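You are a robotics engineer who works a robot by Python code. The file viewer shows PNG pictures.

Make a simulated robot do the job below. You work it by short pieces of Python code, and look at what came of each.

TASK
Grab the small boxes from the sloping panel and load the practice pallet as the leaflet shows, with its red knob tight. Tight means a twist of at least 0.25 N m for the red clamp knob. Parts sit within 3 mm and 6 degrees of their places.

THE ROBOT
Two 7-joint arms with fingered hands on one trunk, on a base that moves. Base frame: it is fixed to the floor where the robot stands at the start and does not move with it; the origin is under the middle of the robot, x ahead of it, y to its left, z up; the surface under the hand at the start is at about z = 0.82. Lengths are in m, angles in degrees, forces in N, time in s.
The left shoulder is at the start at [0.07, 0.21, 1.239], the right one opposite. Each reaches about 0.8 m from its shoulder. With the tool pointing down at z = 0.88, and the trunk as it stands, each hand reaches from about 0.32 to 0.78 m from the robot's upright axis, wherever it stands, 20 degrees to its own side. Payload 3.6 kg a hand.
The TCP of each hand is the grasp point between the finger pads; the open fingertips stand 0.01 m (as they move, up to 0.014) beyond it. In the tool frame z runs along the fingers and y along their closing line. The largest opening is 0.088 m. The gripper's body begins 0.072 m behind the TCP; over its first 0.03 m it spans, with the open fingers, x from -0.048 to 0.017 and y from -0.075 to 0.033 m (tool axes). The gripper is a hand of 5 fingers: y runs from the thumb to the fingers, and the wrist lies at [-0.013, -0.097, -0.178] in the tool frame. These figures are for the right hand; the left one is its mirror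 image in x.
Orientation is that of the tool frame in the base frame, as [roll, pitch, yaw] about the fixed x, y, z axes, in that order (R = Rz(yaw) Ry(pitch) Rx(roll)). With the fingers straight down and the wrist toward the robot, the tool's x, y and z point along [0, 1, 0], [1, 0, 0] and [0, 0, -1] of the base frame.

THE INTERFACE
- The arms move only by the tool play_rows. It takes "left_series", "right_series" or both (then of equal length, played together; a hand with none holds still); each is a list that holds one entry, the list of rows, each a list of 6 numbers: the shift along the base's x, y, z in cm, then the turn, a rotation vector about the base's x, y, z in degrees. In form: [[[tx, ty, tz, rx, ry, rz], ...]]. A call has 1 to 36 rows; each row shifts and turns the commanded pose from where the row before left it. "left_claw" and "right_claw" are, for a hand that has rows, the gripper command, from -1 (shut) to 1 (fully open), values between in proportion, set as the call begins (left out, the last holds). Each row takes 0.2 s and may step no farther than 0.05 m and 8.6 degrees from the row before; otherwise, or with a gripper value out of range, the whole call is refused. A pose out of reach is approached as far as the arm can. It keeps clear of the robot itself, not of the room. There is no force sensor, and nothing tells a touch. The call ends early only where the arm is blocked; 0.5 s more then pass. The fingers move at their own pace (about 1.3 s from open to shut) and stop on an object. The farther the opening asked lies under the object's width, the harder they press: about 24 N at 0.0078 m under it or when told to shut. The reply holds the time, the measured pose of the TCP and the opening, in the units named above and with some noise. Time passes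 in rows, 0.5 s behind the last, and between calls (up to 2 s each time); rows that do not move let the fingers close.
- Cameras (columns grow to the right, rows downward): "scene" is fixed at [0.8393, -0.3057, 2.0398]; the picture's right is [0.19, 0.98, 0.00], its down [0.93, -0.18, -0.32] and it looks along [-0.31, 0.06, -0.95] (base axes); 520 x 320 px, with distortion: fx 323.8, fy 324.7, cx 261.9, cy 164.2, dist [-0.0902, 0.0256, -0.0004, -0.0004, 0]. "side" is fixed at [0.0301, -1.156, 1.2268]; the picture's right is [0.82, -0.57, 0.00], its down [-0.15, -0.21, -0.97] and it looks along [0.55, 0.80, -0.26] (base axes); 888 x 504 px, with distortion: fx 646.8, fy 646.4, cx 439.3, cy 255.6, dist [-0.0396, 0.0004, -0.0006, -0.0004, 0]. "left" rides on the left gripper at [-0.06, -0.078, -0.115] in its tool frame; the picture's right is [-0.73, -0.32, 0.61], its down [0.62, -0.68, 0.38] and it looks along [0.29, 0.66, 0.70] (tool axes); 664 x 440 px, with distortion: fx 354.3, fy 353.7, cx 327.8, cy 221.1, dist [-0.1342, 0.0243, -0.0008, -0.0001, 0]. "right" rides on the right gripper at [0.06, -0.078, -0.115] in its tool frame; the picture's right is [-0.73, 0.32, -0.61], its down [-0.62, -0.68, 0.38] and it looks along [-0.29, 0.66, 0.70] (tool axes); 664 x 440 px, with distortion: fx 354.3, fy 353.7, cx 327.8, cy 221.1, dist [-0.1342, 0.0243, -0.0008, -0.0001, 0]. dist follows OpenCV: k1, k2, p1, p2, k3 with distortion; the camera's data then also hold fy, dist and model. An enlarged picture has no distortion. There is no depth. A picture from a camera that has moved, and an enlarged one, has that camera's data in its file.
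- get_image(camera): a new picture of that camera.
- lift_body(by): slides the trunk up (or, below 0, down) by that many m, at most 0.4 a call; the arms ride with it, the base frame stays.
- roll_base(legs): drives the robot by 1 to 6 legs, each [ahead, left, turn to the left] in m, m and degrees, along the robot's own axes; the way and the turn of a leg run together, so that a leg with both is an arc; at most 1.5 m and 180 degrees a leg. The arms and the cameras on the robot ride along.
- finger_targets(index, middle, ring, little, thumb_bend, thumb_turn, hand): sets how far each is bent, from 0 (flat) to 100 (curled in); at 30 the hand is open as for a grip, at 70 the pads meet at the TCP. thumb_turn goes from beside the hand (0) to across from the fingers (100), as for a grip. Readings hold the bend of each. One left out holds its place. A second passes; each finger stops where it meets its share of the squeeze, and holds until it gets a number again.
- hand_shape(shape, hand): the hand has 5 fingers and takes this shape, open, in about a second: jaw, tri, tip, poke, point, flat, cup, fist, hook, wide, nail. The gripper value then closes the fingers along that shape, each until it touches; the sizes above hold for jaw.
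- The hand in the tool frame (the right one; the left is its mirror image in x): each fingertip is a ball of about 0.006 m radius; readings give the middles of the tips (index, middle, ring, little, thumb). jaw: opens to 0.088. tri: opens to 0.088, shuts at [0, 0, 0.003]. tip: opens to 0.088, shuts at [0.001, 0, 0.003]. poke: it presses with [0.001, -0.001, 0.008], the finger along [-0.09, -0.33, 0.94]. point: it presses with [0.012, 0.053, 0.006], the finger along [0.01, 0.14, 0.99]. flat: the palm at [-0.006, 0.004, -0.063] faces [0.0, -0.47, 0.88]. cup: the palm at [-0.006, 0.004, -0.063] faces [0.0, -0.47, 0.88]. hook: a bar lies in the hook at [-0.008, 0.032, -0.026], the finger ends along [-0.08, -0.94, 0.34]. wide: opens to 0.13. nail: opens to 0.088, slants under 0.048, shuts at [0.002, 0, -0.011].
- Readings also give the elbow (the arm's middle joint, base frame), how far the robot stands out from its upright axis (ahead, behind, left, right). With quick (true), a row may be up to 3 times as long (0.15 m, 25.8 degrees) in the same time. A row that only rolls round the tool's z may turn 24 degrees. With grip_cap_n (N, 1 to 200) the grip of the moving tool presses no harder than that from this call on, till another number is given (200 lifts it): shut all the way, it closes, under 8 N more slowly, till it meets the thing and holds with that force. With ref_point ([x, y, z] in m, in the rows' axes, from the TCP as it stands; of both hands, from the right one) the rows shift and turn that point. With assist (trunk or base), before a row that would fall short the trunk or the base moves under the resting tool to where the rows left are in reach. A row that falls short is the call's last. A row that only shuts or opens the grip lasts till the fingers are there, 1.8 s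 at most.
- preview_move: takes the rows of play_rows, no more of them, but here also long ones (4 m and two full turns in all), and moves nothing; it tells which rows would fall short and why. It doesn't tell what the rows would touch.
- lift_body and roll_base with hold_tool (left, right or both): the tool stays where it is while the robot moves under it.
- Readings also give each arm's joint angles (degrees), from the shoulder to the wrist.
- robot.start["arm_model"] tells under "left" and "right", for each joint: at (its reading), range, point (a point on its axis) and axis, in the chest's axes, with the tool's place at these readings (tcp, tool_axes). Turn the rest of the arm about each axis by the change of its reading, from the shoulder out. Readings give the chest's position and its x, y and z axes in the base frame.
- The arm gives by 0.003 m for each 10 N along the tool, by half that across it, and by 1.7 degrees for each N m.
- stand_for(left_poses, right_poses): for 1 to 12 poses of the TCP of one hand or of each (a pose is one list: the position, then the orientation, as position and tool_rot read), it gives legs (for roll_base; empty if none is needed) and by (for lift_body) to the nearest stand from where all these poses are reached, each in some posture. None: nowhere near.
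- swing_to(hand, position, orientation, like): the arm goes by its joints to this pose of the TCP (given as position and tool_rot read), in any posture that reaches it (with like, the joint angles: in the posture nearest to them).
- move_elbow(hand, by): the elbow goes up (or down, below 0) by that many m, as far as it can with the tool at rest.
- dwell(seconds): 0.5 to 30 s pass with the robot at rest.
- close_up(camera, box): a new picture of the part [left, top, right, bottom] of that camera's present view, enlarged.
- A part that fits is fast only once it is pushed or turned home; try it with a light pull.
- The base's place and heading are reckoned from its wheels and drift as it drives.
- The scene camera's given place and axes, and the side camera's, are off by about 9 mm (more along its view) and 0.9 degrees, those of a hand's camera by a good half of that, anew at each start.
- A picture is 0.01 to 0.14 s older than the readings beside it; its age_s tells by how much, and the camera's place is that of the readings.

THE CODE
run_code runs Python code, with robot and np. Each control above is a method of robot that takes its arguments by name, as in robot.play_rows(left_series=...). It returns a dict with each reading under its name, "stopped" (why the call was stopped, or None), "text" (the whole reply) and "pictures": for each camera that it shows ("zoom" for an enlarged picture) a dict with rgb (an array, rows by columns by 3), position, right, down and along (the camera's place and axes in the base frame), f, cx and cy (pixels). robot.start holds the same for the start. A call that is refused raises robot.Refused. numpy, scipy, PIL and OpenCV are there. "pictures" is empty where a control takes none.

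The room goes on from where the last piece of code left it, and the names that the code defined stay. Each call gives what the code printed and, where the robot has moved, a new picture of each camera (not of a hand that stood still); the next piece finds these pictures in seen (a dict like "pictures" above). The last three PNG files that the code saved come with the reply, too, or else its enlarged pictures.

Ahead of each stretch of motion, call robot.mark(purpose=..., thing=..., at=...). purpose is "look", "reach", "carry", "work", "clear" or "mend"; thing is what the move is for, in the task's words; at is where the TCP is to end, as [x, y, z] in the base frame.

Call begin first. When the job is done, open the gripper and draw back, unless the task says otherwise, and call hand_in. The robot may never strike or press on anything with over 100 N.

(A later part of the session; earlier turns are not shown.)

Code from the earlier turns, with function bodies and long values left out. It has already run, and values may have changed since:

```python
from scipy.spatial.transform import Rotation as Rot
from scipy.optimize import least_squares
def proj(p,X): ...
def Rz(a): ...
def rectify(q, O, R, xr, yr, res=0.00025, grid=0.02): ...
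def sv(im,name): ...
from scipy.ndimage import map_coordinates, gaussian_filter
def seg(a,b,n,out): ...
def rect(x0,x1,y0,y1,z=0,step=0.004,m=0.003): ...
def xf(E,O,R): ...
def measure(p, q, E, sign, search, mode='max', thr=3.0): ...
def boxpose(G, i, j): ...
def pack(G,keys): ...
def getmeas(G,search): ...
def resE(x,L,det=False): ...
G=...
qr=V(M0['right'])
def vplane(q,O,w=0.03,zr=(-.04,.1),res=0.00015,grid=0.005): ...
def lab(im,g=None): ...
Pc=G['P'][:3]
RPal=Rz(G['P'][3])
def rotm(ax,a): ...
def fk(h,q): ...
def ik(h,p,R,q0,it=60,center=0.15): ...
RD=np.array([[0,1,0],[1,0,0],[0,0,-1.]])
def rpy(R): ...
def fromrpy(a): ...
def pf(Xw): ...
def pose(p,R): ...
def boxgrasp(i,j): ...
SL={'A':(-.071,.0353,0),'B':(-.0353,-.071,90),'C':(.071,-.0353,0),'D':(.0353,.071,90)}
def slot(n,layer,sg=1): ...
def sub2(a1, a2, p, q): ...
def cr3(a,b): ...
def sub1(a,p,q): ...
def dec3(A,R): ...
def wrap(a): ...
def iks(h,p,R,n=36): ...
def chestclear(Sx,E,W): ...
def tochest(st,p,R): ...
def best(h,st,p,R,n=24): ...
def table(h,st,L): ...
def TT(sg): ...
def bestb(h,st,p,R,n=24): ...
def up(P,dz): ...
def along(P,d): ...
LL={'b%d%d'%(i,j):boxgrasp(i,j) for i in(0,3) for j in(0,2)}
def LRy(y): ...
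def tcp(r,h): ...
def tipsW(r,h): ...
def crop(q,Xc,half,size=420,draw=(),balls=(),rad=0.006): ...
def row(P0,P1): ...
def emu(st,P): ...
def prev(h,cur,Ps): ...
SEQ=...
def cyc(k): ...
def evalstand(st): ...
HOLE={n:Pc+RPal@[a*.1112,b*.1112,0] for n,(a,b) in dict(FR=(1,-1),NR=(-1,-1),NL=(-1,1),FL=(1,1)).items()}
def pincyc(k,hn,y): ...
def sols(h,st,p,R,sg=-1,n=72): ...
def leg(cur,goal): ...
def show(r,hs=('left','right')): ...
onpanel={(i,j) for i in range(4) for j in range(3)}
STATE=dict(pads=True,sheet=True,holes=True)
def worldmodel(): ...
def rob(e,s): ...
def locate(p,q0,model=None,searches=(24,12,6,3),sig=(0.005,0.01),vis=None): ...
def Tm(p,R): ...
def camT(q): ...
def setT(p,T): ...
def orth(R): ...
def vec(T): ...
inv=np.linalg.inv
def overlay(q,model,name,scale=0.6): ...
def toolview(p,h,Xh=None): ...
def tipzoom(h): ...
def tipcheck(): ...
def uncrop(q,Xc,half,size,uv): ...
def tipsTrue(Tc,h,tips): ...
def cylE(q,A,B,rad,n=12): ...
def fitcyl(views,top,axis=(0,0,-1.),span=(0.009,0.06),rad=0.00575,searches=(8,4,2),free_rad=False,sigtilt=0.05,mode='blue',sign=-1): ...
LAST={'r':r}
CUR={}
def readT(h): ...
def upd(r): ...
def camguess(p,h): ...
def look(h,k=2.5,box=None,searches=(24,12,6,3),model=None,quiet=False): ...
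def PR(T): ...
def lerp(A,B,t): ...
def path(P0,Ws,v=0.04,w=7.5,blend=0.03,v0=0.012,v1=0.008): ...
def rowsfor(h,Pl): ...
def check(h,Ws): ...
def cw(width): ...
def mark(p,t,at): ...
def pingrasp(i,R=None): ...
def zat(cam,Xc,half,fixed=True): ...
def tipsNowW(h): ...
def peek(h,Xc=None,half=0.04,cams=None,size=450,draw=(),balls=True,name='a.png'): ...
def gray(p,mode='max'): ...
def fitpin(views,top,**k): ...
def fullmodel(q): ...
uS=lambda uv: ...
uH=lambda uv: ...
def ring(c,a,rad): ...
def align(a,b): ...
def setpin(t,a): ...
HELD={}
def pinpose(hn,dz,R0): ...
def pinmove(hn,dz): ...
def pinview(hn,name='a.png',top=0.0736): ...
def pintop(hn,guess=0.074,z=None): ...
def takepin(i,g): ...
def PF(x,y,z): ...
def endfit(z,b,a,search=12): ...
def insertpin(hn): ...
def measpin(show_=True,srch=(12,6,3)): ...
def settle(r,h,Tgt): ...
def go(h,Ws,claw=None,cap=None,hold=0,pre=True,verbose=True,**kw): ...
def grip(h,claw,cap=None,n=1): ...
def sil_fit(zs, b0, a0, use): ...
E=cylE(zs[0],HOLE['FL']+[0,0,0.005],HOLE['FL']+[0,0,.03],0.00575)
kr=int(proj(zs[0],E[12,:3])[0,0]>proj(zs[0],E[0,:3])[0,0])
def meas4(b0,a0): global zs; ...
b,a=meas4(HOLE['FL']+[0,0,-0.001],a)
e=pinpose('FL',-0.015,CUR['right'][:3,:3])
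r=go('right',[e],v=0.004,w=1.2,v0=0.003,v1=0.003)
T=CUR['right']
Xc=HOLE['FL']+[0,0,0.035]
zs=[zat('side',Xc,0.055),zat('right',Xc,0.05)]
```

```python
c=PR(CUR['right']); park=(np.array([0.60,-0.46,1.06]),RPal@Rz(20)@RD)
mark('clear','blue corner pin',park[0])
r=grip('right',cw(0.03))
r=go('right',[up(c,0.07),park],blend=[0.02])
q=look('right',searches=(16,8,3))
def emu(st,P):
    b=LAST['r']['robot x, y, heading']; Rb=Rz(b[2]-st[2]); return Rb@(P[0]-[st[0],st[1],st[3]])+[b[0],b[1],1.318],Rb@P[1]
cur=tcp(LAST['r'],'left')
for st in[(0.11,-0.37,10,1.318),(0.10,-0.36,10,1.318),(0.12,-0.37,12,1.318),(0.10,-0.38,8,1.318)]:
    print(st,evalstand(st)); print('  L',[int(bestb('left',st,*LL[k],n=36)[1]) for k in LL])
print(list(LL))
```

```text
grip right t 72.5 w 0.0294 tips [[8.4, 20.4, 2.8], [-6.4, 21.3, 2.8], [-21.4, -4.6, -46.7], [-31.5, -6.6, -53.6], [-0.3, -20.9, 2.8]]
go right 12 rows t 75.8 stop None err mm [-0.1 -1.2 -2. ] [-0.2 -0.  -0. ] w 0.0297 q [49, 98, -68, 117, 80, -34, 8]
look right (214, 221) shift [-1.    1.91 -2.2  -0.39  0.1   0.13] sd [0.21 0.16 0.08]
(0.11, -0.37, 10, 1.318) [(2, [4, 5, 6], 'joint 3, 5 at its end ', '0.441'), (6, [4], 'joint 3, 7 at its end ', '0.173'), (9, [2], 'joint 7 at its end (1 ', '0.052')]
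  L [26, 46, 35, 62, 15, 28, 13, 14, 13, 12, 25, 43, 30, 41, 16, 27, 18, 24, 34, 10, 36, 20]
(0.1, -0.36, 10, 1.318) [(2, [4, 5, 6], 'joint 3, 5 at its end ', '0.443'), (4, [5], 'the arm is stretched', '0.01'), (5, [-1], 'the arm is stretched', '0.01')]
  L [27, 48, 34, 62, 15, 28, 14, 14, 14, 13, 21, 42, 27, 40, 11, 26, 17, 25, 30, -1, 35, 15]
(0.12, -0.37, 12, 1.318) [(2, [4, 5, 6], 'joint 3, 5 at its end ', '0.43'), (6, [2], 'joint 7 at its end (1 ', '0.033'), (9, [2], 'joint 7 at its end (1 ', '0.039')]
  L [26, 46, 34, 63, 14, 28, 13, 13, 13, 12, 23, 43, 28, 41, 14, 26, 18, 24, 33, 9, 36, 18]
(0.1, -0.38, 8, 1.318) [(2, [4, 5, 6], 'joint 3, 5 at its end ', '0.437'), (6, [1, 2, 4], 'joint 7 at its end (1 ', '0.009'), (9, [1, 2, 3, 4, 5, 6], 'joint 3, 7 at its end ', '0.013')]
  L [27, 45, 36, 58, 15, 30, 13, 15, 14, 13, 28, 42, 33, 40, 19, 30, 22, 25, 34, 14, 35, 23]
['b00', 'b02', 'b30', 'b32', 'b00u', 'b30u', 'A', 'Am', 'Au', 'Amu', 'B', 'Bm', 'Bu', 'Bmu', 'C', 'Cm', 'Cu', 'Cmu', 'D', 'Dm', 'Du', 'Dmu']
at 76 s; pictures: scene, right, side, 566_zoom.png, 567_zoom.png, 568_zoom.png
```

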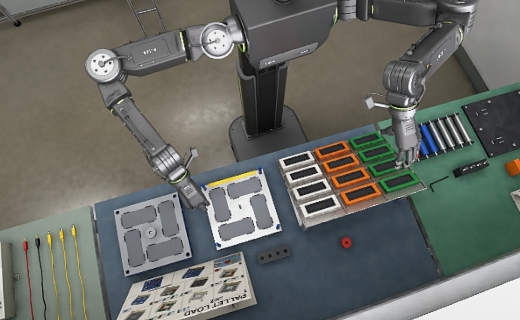

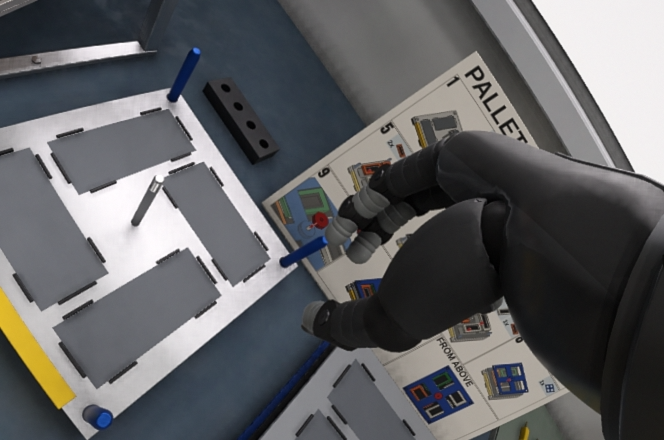

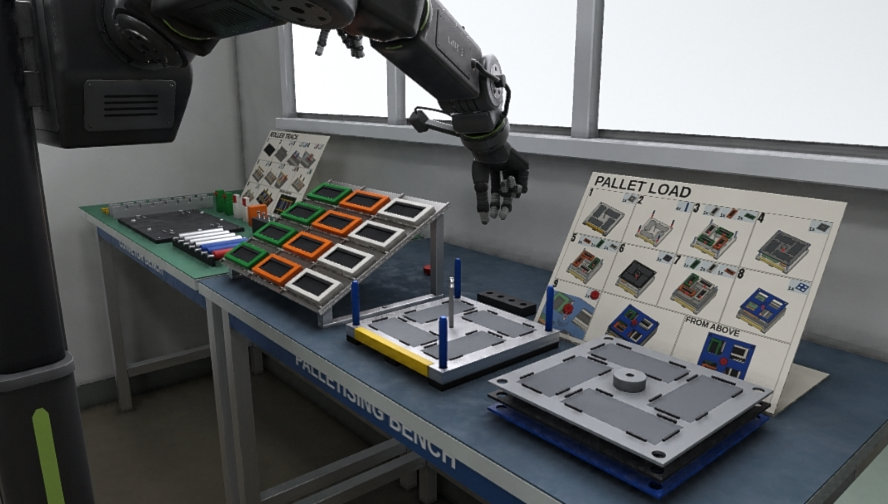

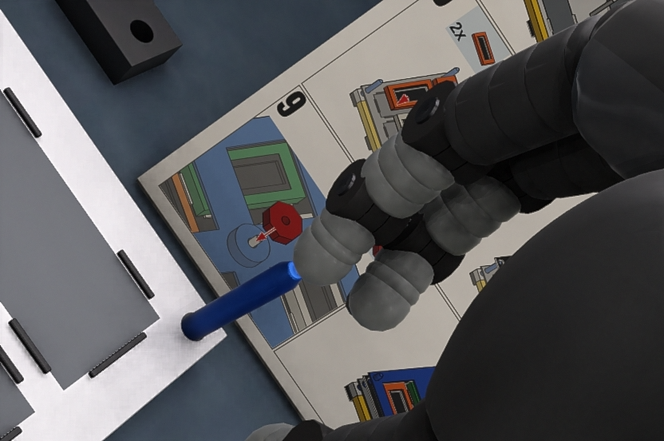

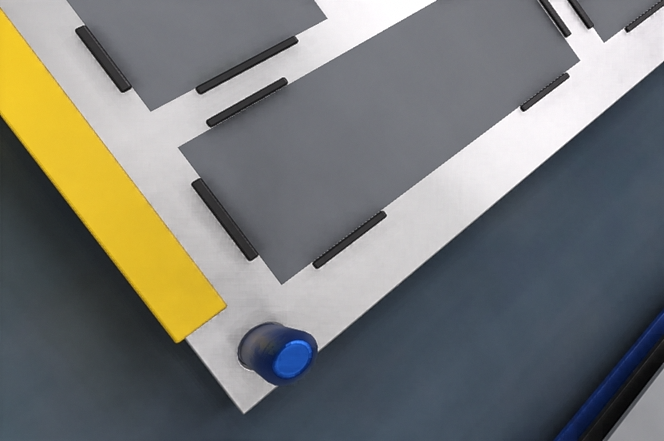

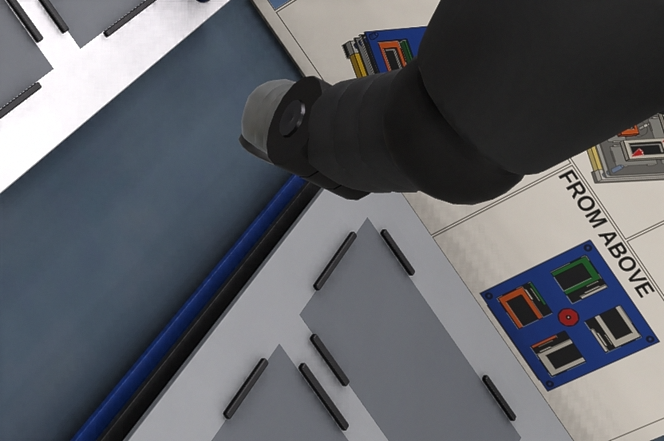

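```python
st2=(0.105,-0.38,8,1.318)
g=boxgrasp(3,2); mark('reach','green box',g[0])
r=robot.roll_base(legs=[leg(np.array(LAST['r']['robot x, y, heading']),st2)]); upd(r); show(r); STAND=2
STATE['holes']=False
pinsat={n:(HOLE[n]+[0,0,0.0743],0.06) for n in ()}
qL=look('left',searches=(30,16,8,3)); qR=look('right',searches=(40,20,10,5,3))
zc=zat('scene',Pc,0.14); print([pintop(n)[0] for n in HOLE])
sv(crop(zc,Pc,0.16,500,draw=[ring(HOLE[n]+[0,0,0.0743],np.array([0,0,1.]),0.0037) for n in HOLE]),'a.png')
```

```text
t 78.6 stopped None base [0.1079, -0.3828, 7.8] chest [0.1106, -0.3789, 1.3173]
  left [0.628, -0.201, 1.301] [-179.8, -0.1, 98.1] w 0.0876 q [118.3, 36.8, -95.8, 103.6, 80.5, -81.1, 67.8]
  right [0.5848, -0.7288, 1.0572] [-179.7, 0.4, 113.6] w 0.0297 q [48.7, 98.1, -68.3, 116.7, 80.5, -33.8, 8.2]
look left (285, 289) shift [-1.93 -2.43 -0.34  0.01  0.05 -0.34] sd [0.17 0.3  0.18]
look right (206, 206) shift [-4.44 -1.49  1.05 -0.01  0.03 -0.09] sd [0.13 0.14 0.08]
[np.float64(73.05), np.float64(75.0), np.float64(69.94), np.float64(75.08)]
at 79 s; pictures: scene, right, left, side, a.png
```

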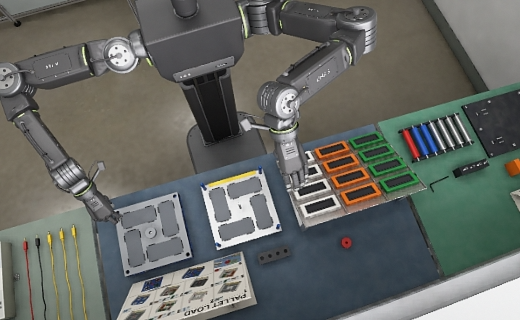

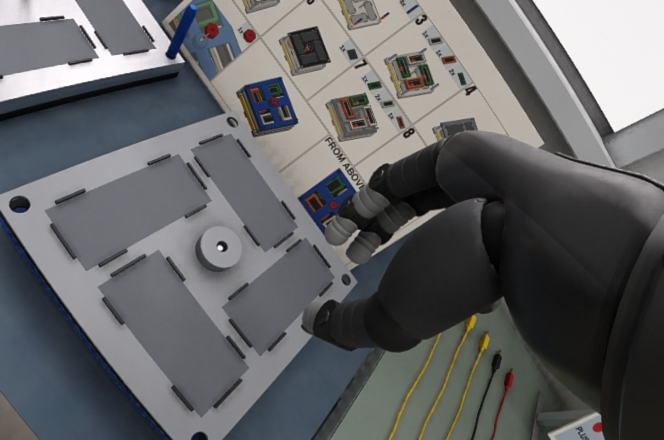

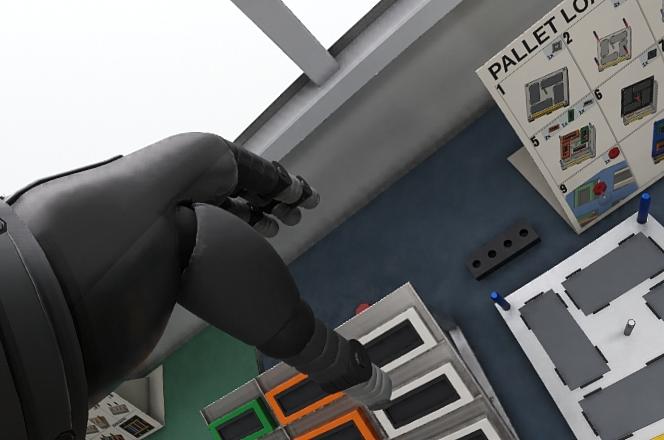

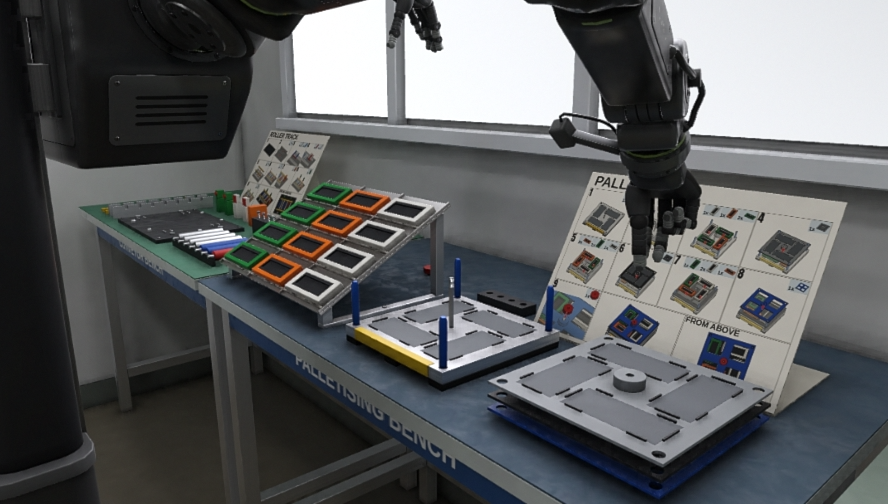

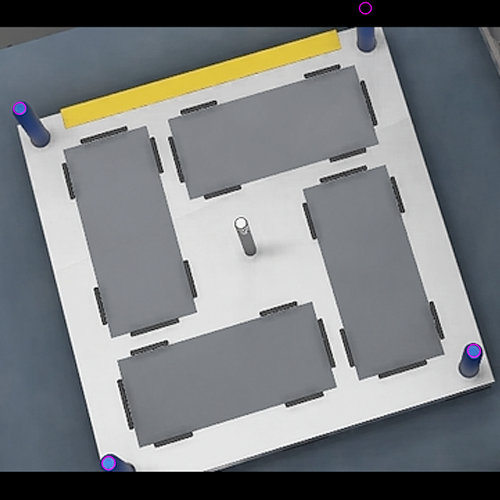

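```python
GZ=-0.0045+0.004   # TCP height in the box frame (tips about 4 mm beyond the TCP)
def bgrasp(i,j):
    O,R=boxpose(G,i,j); return O+R@[0,-0.002,GZ],R@RD
def slotpose(n,ly):
    x,y,a=SL[n]; y=-y if ly==1 else y
    return PF(x,y,0.0135+0.018*ly),RPal@Rz(-a)
def nomplace(n,ly):
    O,R=slotpose(n,ly); return O+R@[0,-0.002,GZ],R@RD
def cycW(k):
    (i,j),n,ly=SEQ[k]; g=bgrasp(i,j); s=nomplace(n,ly); hz=0.972-s[0][2]
    return [along(g,0.05),g,along(g,0.05),up(s,hz),s,up(s,0.09)]
print(check('left',cycW(0)+cycW(1)[:3]))
g=bgrasp(3,2); mark('reach','green box',g[0])
r=go('left',[along(g,0.09),along(g,0.028)],claw=cw(0.066),blend=[0.04],v=0.045)
print(np.array(r['left_fingertips'])*1000)
q=look('left',searches=(20,10,5,3)); print(g[1].T@(CUR['left'][:3,3]-g[0])*1000)
zs=peek('left',half=0.06,cams=['side','left'])
```

```text
every row is in reach
go left 16 rows t 83.2 stop None err mm [-2.1  0.3  0.5] [ 0.3  0.1 -0.1] w 0.0666 q [85, 70, -120, 70, 67, 10, 31]
[[ -5.4  39.4   3.2]
 [  9.   39.    3.1]
 [ 22.7  39.9   0.5]
 [ 36.2  40.1 -11.9]
 [ -0.1 -40.1   2.3]]
look left (43, 72) shift [ 0.51 -1.56  2.36 -0.23  0.32 -0.1 ] sd [0.15 0.2  0.11]
[ -1.5939   1.4387 -29.911 ]
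at 83 s; pictures: scene, left, side, a.png
```

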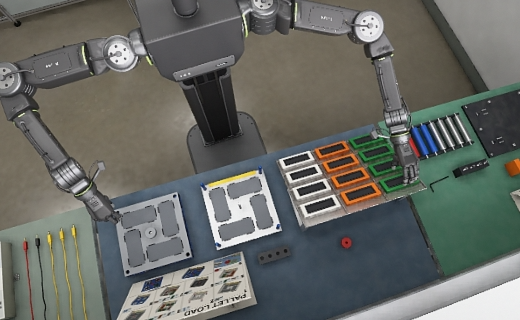

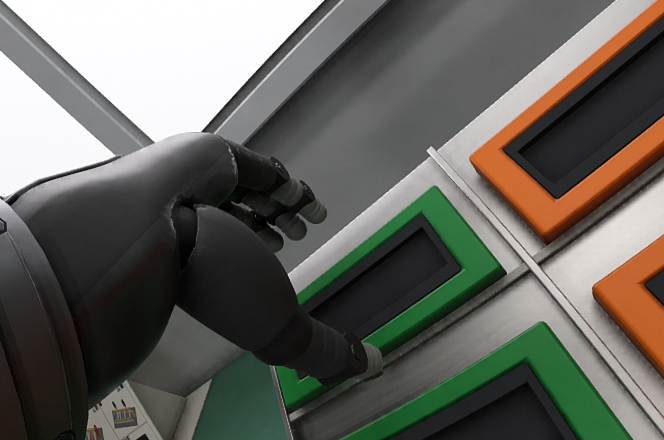

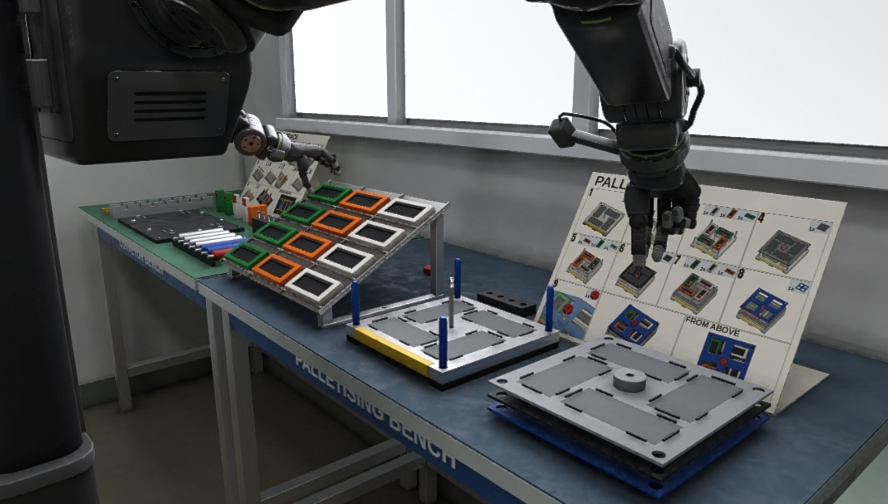

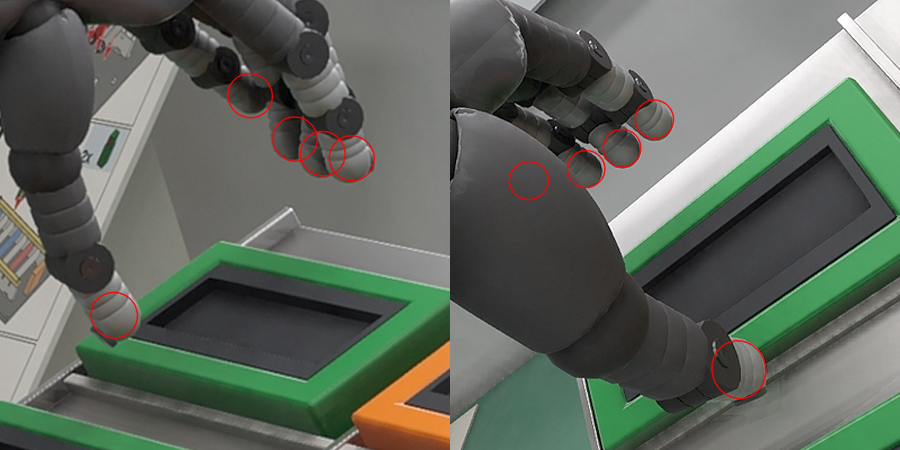

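```python
O,R=boxpose(G,3,2)
def boxlines(O,R):
    f=lambda a,b,z:np.array([[a,b,z],[a,-b,z],[-a,-b,z],[-a,b,z]])@R.T+O
    return [f(G['bd'][0],G['bd'][1],0),f(.0268,.0625,0.0),f(.0268,.0625,-0.0135)]
z=zat('left',O+R@[0,-0.04,0],0.04)
sv(np.hstack([crop(z,O+R@[0,-0.042,0],0.038,750,draw=boxlines(O,R)),crop(z,O+R@[0,-0.042,0],0.038,750)]),'a.png')
```

```text
at 83 s; pictures: a.png
```

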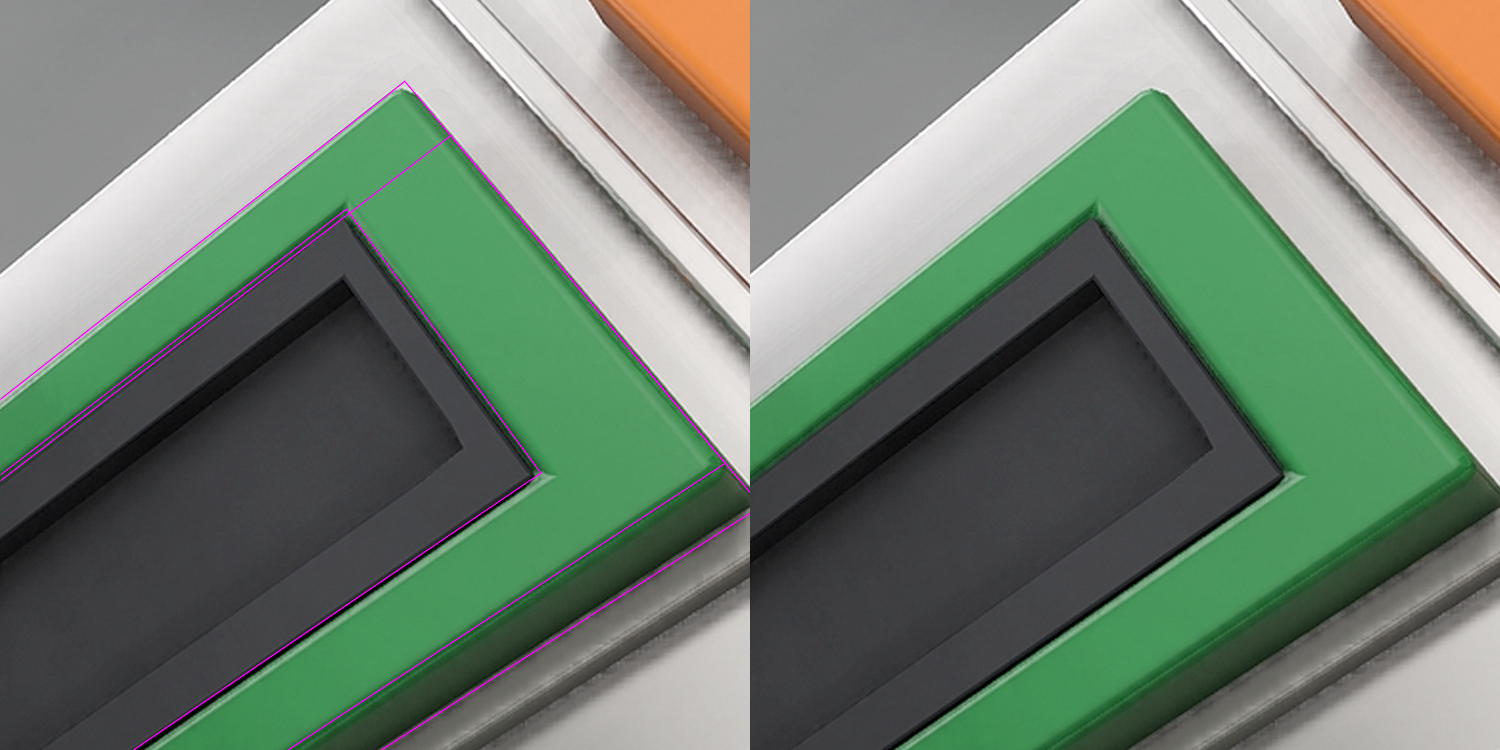

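```python
GZ=-0.0015; g=bgrasp(3,2)
r=go('left',[along(g,0.016),g],v=0.012,v0=0.008,v1=0.005)
r=grip('left',cw(0.048))
HB={'T':inv(CUR['left'])@Tm(*boxpose(G,3,2))}; onpanel.discard((3,2))
OUTE=np.vstack([seg((.0264,-.058,-0.0004),(.0264,.0,-0.0004),12,(1,0,0))])
def measbox(T0,views,searches=(14,7,3),sig=(0.003,0.05),E=None):
    E=BOXE2 if E is None else E; x=np.zeros(6)
    Tx=lambda x:T0@Tm(x[:3],Rot.from_rotvec(x[3:]).as_matrix())
    for s in searches:
        Ms=[measure(q,q,xf(E,*PR(Tx(x))),1,int(np.ceil(s*q.get('sk',1))),'max',thr=4) for q in views]
        def parts(x):
            P=xf(E,*PR(Tx(x)))[:,:3]
            return [((proj(q,P[ok])-m[ok])*n[ok]).sum(1)*((T0[:3,3]-q['position'])@q['along'])/q['f']*1000 for q,(m,n,ok) in zip(views,Ms)]
        x=least_squares(lambda x:np.r_[rob(np.concatenate(parts(x))/0.15,max(1.2,s/3))*0.6,x[:3]/sig[0],x[3:]/sig[1]],x,x_scale=0.001).x
    return Tx(x),[(int((np.abs(e)<0.3).sum()),len(e)) for e in parts(x)]
BOXE2=rect(-1,1,-1,1,step=0.08,m=0.1)*np.array([G['bd'][0],G['bd'][1],1]+[1]*6)
BOXEh=BOXE2[BOXE2[:,1]<0.0]
def heldbox(q=None,scene=False,name='a.png',extra=()):
    T0=CUR['left']@HB['T']; z=zat('left',T0[:3,3]+T0[:3,:3]@[0,-0.025,0],0.042); z['sk']=2.5
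    T,info=measbox(T0,[z],E=BOXEh); d=vec(inv(T0)@T); HB['T']=inv(CUR['left'])@T
    print('box in hand moved',np.round(d,1),info,'now',np.round(vec(Tm([0,0,0],RD)@HB['T']),1))
    zs=[z,zat('side',T[:3,3],0.07),zat('scene',T[:3,3],0.07)]
    sv(np.hstack([crop(zz,T[:3,3]+T[:3,:3]@[0,-0.025*(k==0),0],0.05 if k==0 else 0.07,400,draw=boxlines(*PR(T))[:2]+list(extra)) for k,zz in enumerate(zs)]),name)
    return T
T=heldbox(name='b.png')
s=nomplace('A',0); mark('carry','green box',s[0])
c=PR(CUR['left'])
r=go('left',[along(c,0.03)],v=0.015,v0=0.006,v1=0.01); print(np.array(r['left_fingertips'])*1000)
q=look('left',searches=(10,5,3)); T=heldbox()
```

```text
go left 4 rows t 84.6 stop None err mm [ 1.4 -1.1  1.3] [-0.4 -0.1 -0.2] w 0.0666 q [79, 64, -120, 61, 68, 15, 34]
grip left t 86.2 w 0.05 tips [[-5.0, 29.4, 2.5], [9.2, 30.1, 1.8], [22.3, 30.7, 1.0], [35.7, 25.9, -9.9], [-0.6, -33.3, 2.8]]
box in hand moved [ -5.5  -0.6   9.1  -2.2 -10.6  -0.8] [(43, 45)] now [ -5.5   1.4  10.6  -2.2 -10.6  -0.8]
go left 4 rows t 87.7 stop None err mm [ 0.8 -1.2  0.7] [-0.3 -0.1 -0.2] w 0.0496 q [83, 71, -118, 70, 67, 10, 30]
[[ -4.6  29.9   4.4]
 [  8.6  30.4   3.8]
 [ 23.2  30.5   1.7]
 [ 35.7  25.9  -9.9]
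 [ -0.4 -33.4   2.4]]
look left (38, 41) shift [ 0.3  -1.78  1.27 -0.02 -0.45 -0.18] sd [0.29 0.39 0.23]
box in hand moved [-0.6  0.  -0.1  1.   0.6  0.7] [(42, 44)] now [-6.   1.5 10.4 -1.2 -9.9  0. ]
at 88 s; pictures: scene, left, side, b.png, a.png
```

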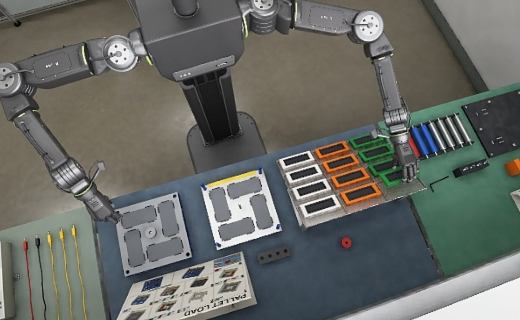

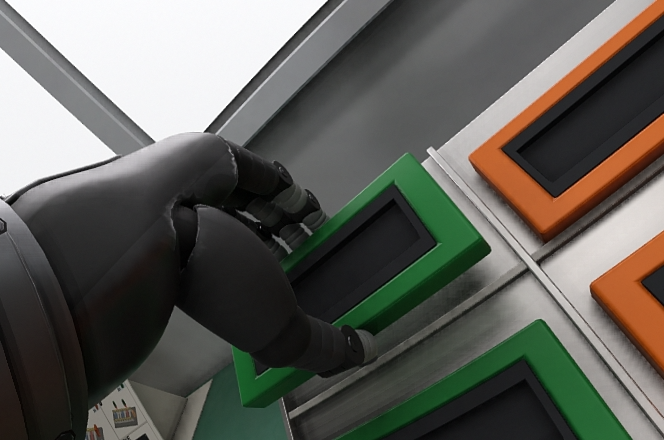

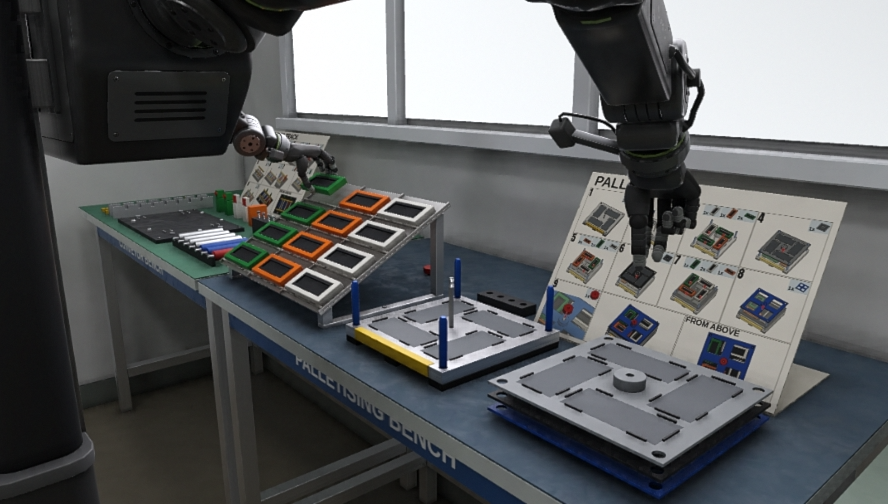

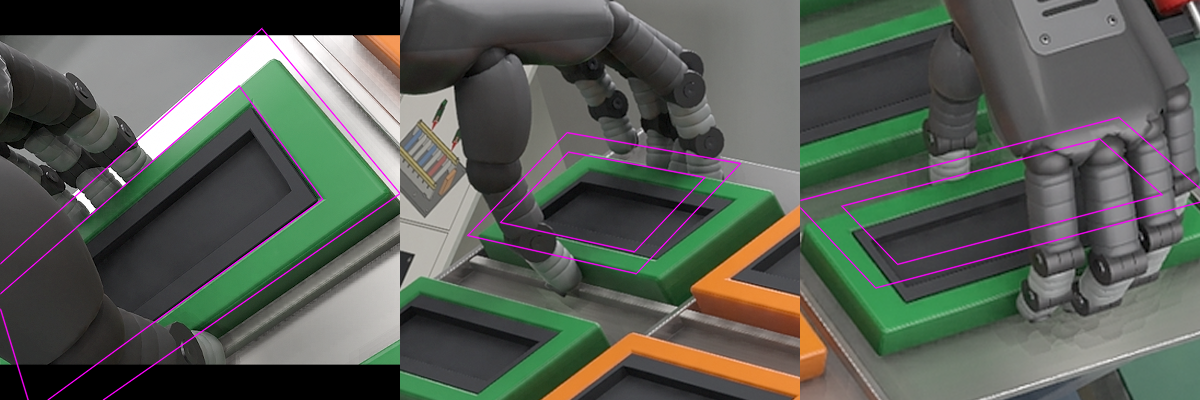

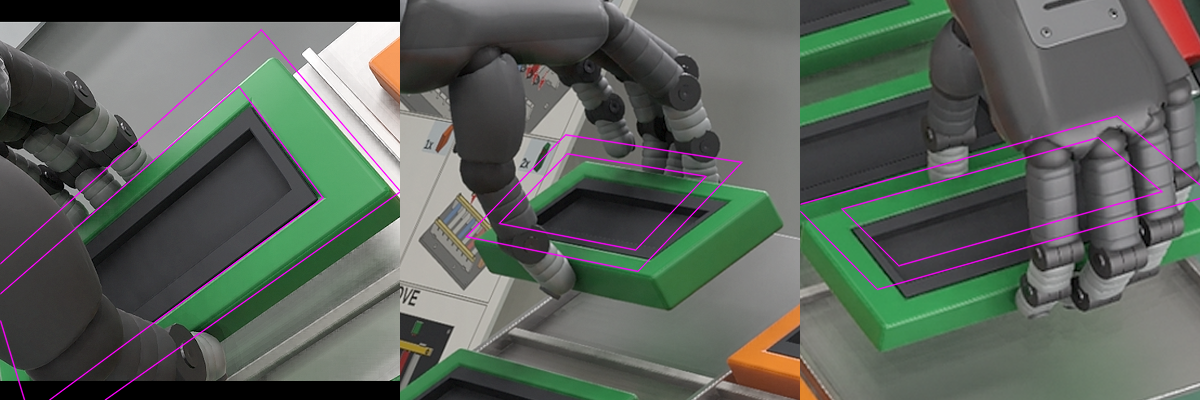

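```python
def darkmap(q,T):
    P=rect(-.0147,.0147,-.04,.04,step=0.004)[:,:3]@T[:3,:3].T+T[:3,3]; uv=proj(q,P); v=gray(q,'max'); H,W=v.shape
    ok=(uv[:,0]>0)&(uv[:,1]>0)&(uv[:,0]<W-1)&(uv[:,1]<H-1); vin=np.median(map_coordinates(v,[uv[ok,1],uv[ok,0]],order=1))
    q['g_dk']=100*np.clip(v/vin,1.05,1.9).astype(np.float32); return vin
def measbox(T0,views,searches=(10,5,2.5),sig=(0.003,0.05)):
    x=np.zeros(6); Tx=lambda x:T0@Tm(x[:3],Rot.from_rotvec(x[3:]).as_matrix())
    for s in searches:
        for q in views: darkmap(q,Tx(x))
        ppm=[q['f']/((T0[:3,3]-q['position'])@q['along'])/1000 for q in views]
        Ms=[measure(q,q,xf(q.get('E',BOXE2),*PR(Tx(x))),1,int(np.ceil(max(s*0.4*k_,2.5))),'dk',thr=8) for q,k_ in zip(views,ppm)]
        def parts(x): return [((proj(q,xf(q.get('E',BOXE2),*PR(Tx(x)))[ok,:3])-m[ok])*n[ok]).sum(1)/k_ for q,k_,(m,n,ok) in zip(views,ppm,Ms)]
        x=least_squares(lambda x:np.r_[rob(np.concatenate(parts(x))/0.2,max(1.2,s/3))*0.6,x[:3]/sig[0],x[3:]/sig[1]],x,x_scale=0.001).x
    return Tx(x),[(int((np.abs(e)<0.35).sum()),len(e)) for e in parts(x)]
HNOM=inv(Tm(*bgrasp(3,2)))@Tm(*boxpose(G,3,2))
def heldbox(name='a.png',extra=(),others=True):
    T0=CUR['left']@HB['T']; z=zat('left',T0[:3,3]+T0[:3,:3]@[0,-0.025,0],0.046); z['E']=BOXEh
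    zs=[z,zat('side',T0[:3,3],0.07),zat('scene',T0[:3,3],0.07)]
    T1,info1=measbox(T0,[z]); T,info=measbox(T1,zs,searches=(5,2.5)) if others else (T1,info1)
    HB['T']=inv(CUR['left'])@T
    print('in hand vs nominal: handcam',np.round(vec(inv(HNOM)@inv(CUR['left'])@T1),1),info1,'all',np.round(vec(inv(HNOM)@HB['T']),1),info)
    sv(np.hstack([crop(zz,T[:3,3]+T[:3,:3]@[0,-0.025*(k==0),0],0.05 if k==0 else 0.075,400,draw=boxlines(*PR(T))[:2]+list(extra)) for k,zz in enumerate(zs)]),name)
    return T
HB['T']=HNOM.copy(); T=heldbox()
```

```text
in hand vs nominal: handcam [-1.9  1.2 -1.4  0.2  0.2  1. ] [(48, 49)] all [-2.6  1.  -0.3 -0.6  0.4  0.7] [(47, 49), (76, 86), (50, 71)]
at 88 s; pictures: a.png
```

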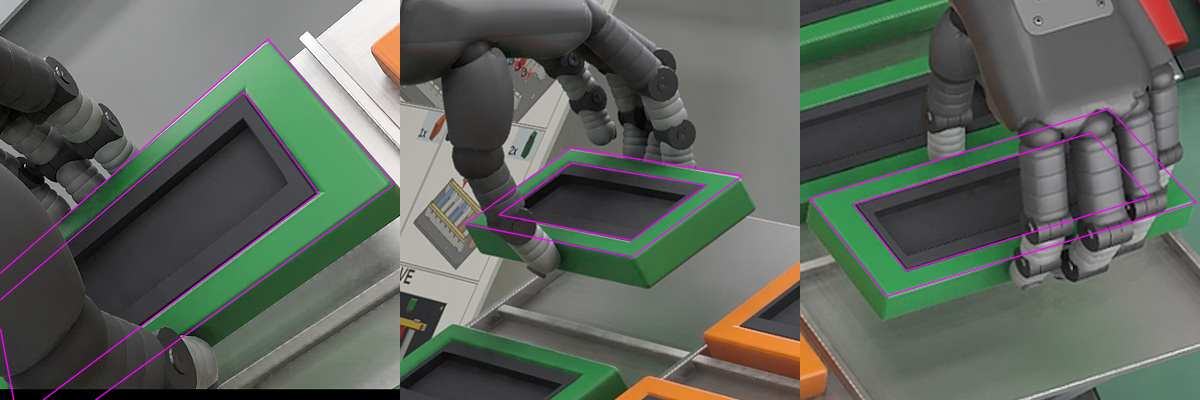

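```python
HS=np.array([(0,-.036,.002,.008),(0,-.038,-.02,.009),(-.003,-.042,-.05,.014),(.013,-.02,-.085,.035),(.013,-.06,-.13,.04),(.013,-.097,-.178,.05),(-.06,-.083,-.118,.022)]+
  [(x,y,z-(0.013 if x>.03 and z>-.03 else 0),r_) for x in(-.005,.009,.023,.036) for y,z,r_ in((.036,.002,.007),(.042,-.018,.008),(.036,-.045,.009),(.015,-.07,.012))])
BS=np.array([(x,y,-.007,.0075) for x in(-.021,0,.021) for y in np.linspace(-.056,.056,7)])
O_B,R_B=boxpose(G,0,0); LF0=np.array([0.1576,-0.0398,-0.028]); LF1=pf([0.9149,-0.3574,1.0857])
def clearance(P,rad):
    out={}; L=(P-O_B)@R_B
    d=np.maximum(np.abs(L-[0.128,0.146,-0.012])-[0.168,0.221,0.004],0); dm_=np.linalg.norm(d,axis=1)
    for i,j in onpanel:
        dm_=np.minimum(dm_,np.linalg.norm(np.maximum(np.abs(L-[i*.0794,j*.1455,-.007])-[.027,.0625,.007],0),axis=1))
    out['panel']=(dm_-rad).min(); F=(P-Pc)@RPal
    cy=lambda x,y,r_,h:np.hypot(np.maximum(np.hypot(F[:,0]-x,F[:,1]-y)-r_,0),np.maximum(F[:,2]-h,0))-rad
    out['stud']=cy(0,0,.004,.085).min(); out['pins']=min(cy(a*.1112,b*.1112,.006,.0745).min() for a in(1,-1) for b in(1,-1))
    u=(LF1-LF0)*[1,0,1]; Lu=np.linalg.norm(u); u/=Lu; n=np.array([-u[2],0,u[0]]); D=F-LF0
    out['leaf']=(np.linalg.norm(np.c_[D@n,np.maximum(np.abs(D@u-Lu/2)-Lu/2,0),np.maximum(np.abs(D[:,1]+0.2)-0.2,0)],axis=1)-rad).min()
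    return out
def pathclear(h,Ws,load=None,skip=0,skipend=0,**kw):
    Pl=path(PR(CUR[h]),Ws,**dict(kw,v=0.015,w=2.8)); res={}
    Hs=HS*([1,1,1,1] if h=='left' else [-1,1,1,1])
    if load is not None: Hs=np.vstack([Hs,load])
    for P in Pl[skip:len(Pl)-skipend]:
        for k_,v_ in clearance(Hs[:,:3]@P[1].T+P[0],Hs[:,3]).items(): res[k_]=min(res.get(k_,9),v_)
    return {k_:int(v_*1000) for k_,v_ in res.items()}
def boxload(): return np.c_[BS[:,:3]@HB['T'][:3,:3].T+HB['T'][:3,3],BS[:,3]]
def place(n,ly,dz=0):
    O,R=slotpose(n,ly); return PR(Tm(O+[0,0,dz],R)@inv(HB['T']))
def carryW(n,ly,lift=0.035):
    c=PR(CUR['left']); s=place(n,ly,0.008); return [along(c,lift),(np.r_[s[0][:2],0.978],s[1]),s]
Ws=carryW('A',0); print(pathclear('left',Ws,boxload(),blend=[0.02,0.025]))
r=go('left',Ws,blend=[0.02,0.025],v=0.045)
def slotlines(n,ly):
    O,R=slotpose(n,ly); return [np.array([[a,b,-0.0135] for a,b in((.0283,.064),(.0283,-.064),(-.0283,-.064),(-.0283,.064))])@R.T+O]
def sloterr(T,n,ly):
    d=vec(inv(Tm(*slotpose(n,ly)))@T); print('box vs slot (across, along, up | rx ry rz)',np.round(d,2)); return d
q=look('left',searches=(20,10,5,3)); T=heldbox(); sloterr(T,'A',0)
```

```text
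{'panel': 34, 'stud': 25, 'pins': 14, 'leaf': 198}
go left 19 rows t 93.2 stop None err mm [ 1.3 -1.1  1.6] [ 0.1 -0.3 -0.3] w 0.05 q [72, 17, -122, 104, 20, -71, 113]
look left (105, 112) shift [-2.96  4.72  1.01  0.38  0.05 -0.15] sd [0.09 0.07 0.05]
in hand vs nominal: handcam [-2.6 -0.  -0.4  0.1  0.4  1. ] [(48, 49)] all [-2.2 -0.  -0.8 -0.6 -0.   0.7] [(49, 49), (60, 77), (37, 70)]
box vs slot (across, along, up | rx ry rz) [-2.18  3.93  8.5   0.39 -0.38 -0.18]
at 93 s; pictures: scene, left, side, a.png
```

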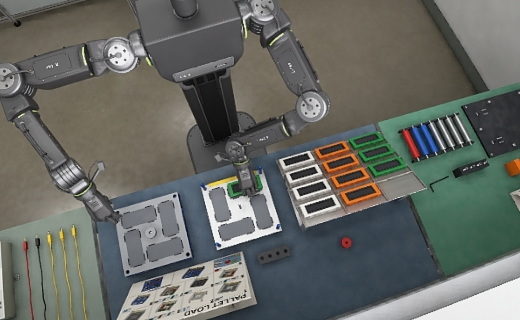

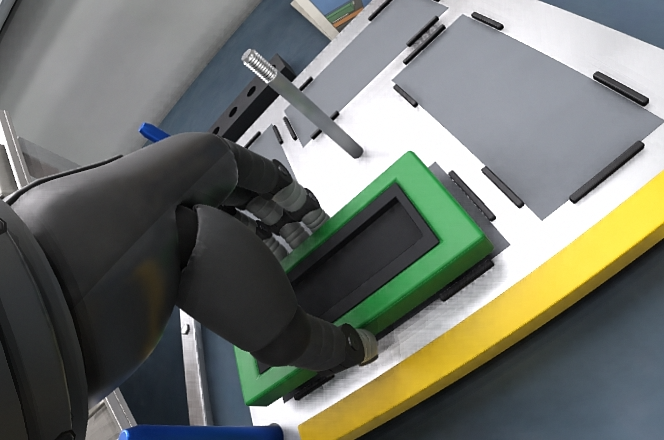

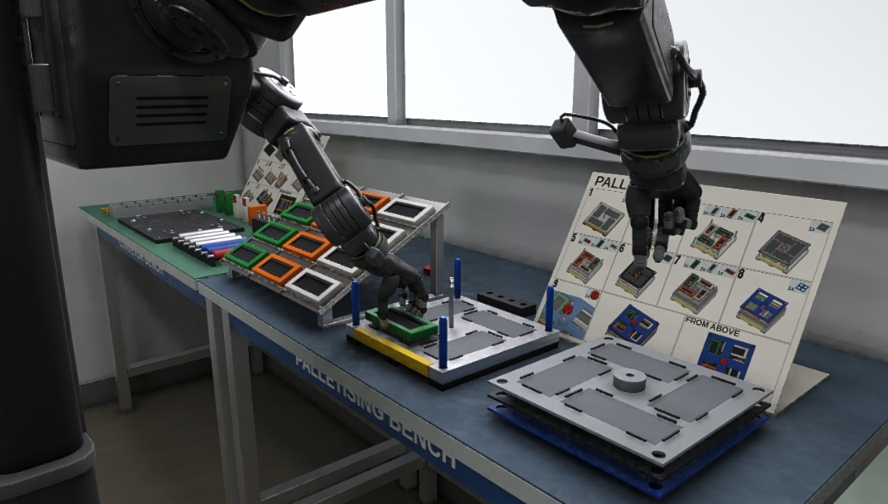

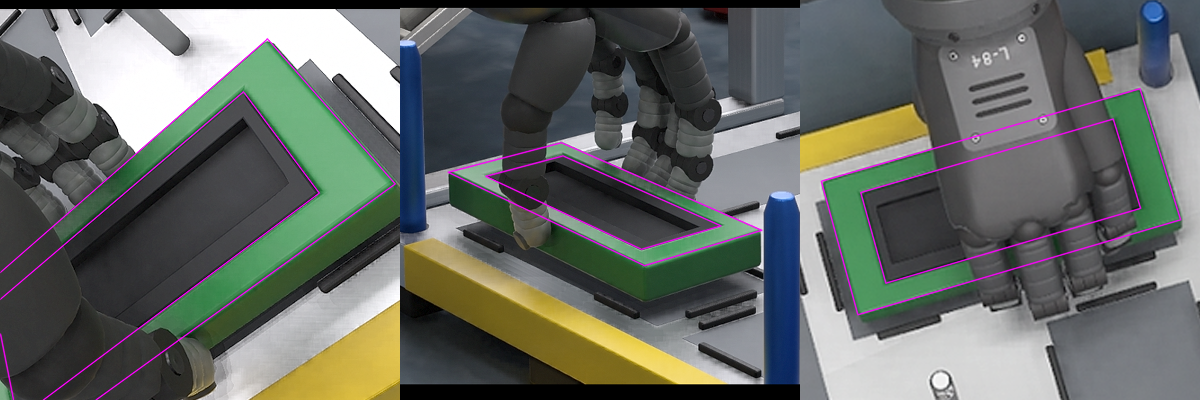

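```python
def setdown(n,ly,dz=0.0003):
    return go('left',[place(n,ly,0.0055),place(n,ly,dz)],v=0.004,v0=0.003,v1=0.002,blend=0.001)
r=setdown('A',0)
q=look('left',searches=(8,4,3)); T=heldbox(); sloterr(T,'A',0)
```

```text
go left 4 rows t 94.6 stop None err mm [ 1.1 -0.3  0.7] [-0.1 -0.2  0.2] w 0.0509 q [71, 15, -123, 101, 21, -70, 114]
look left (92, 97) shift [ 1.1   0.42  1.07 -0.   -0.18  0.22] sd [0.08 0.07 0.05]
in hand vs nominal: handcam [-2.2  0.4 -0.8  1.1  0.   0.7] [(48, 49)] all [-2.6  0.3 -0.1  0.5  0.5  0.5] [(48, 49), (57, 72), (36, 72)]
box vs slot (across, along, up | rx ry rz) [0.78 0.67 2.12 1.06 0.31 0.02]
at 95 s; pictures: scene, left, side, a.png
```

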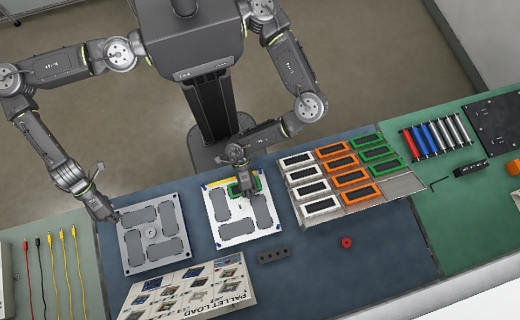

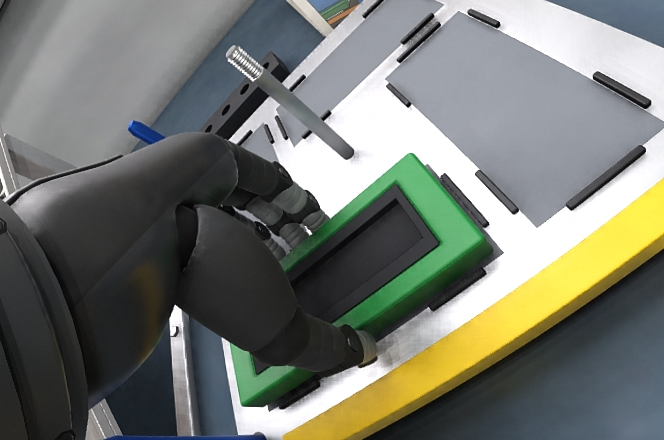

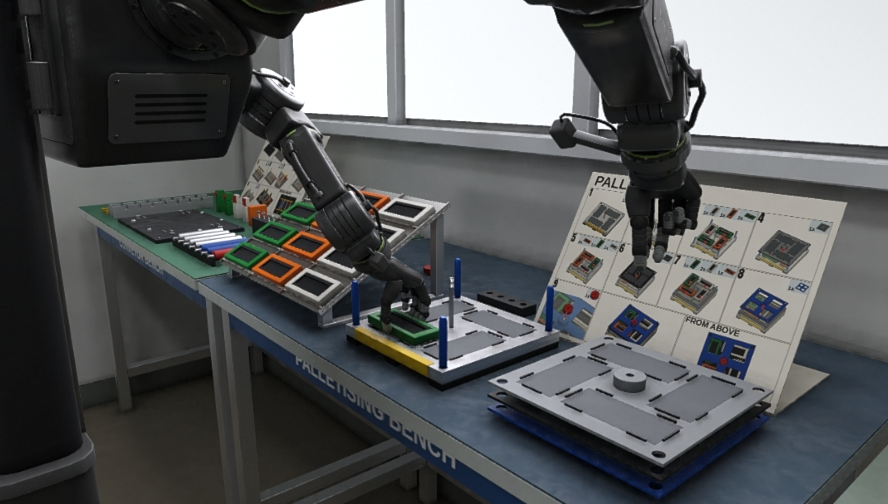

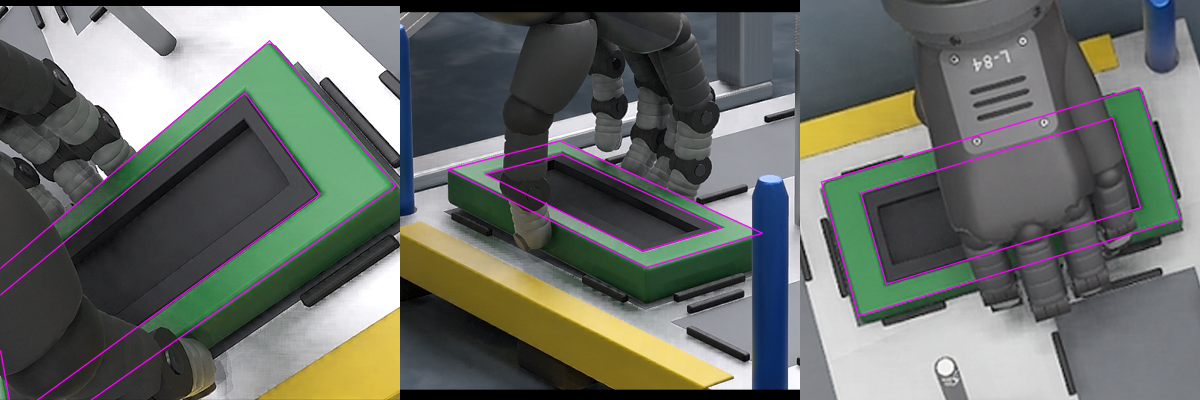

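```python
O,R=slotpose('A',0)
zc=zat('scene',O,0.07); zs_=zat('side',O+R@[-0.02,0.045,-0.01],0.02)
def sq(q,Xc,half,size=500): return crop(q,Xc,half,size)
a=rectify(qr,PF(-.071,.0353,0.0025),RPal,(-.04,.04),(-.075,.075),0.00015,0.005)
b=rectify(zc,O+[0,0,0.001],RPal,(-.04,.04),(-.075,.075),0.00015,0.005)
c_=crop(zs_,O+R@[-0.02,0.045,-0.01],0.028,534)
sv(np.vstack([np.hstack([a,c_[:a.shape[0]]]),np.hstack([b,crop(zat('side',O+R@[-0.02,-0.045,-0.01],0.02),O+R@[-0.02,-0.045,-0.01],0.028,534)[:b.shape[0]]])]),'a.png')
```

```text
at 95 s; pictures: a.png
```

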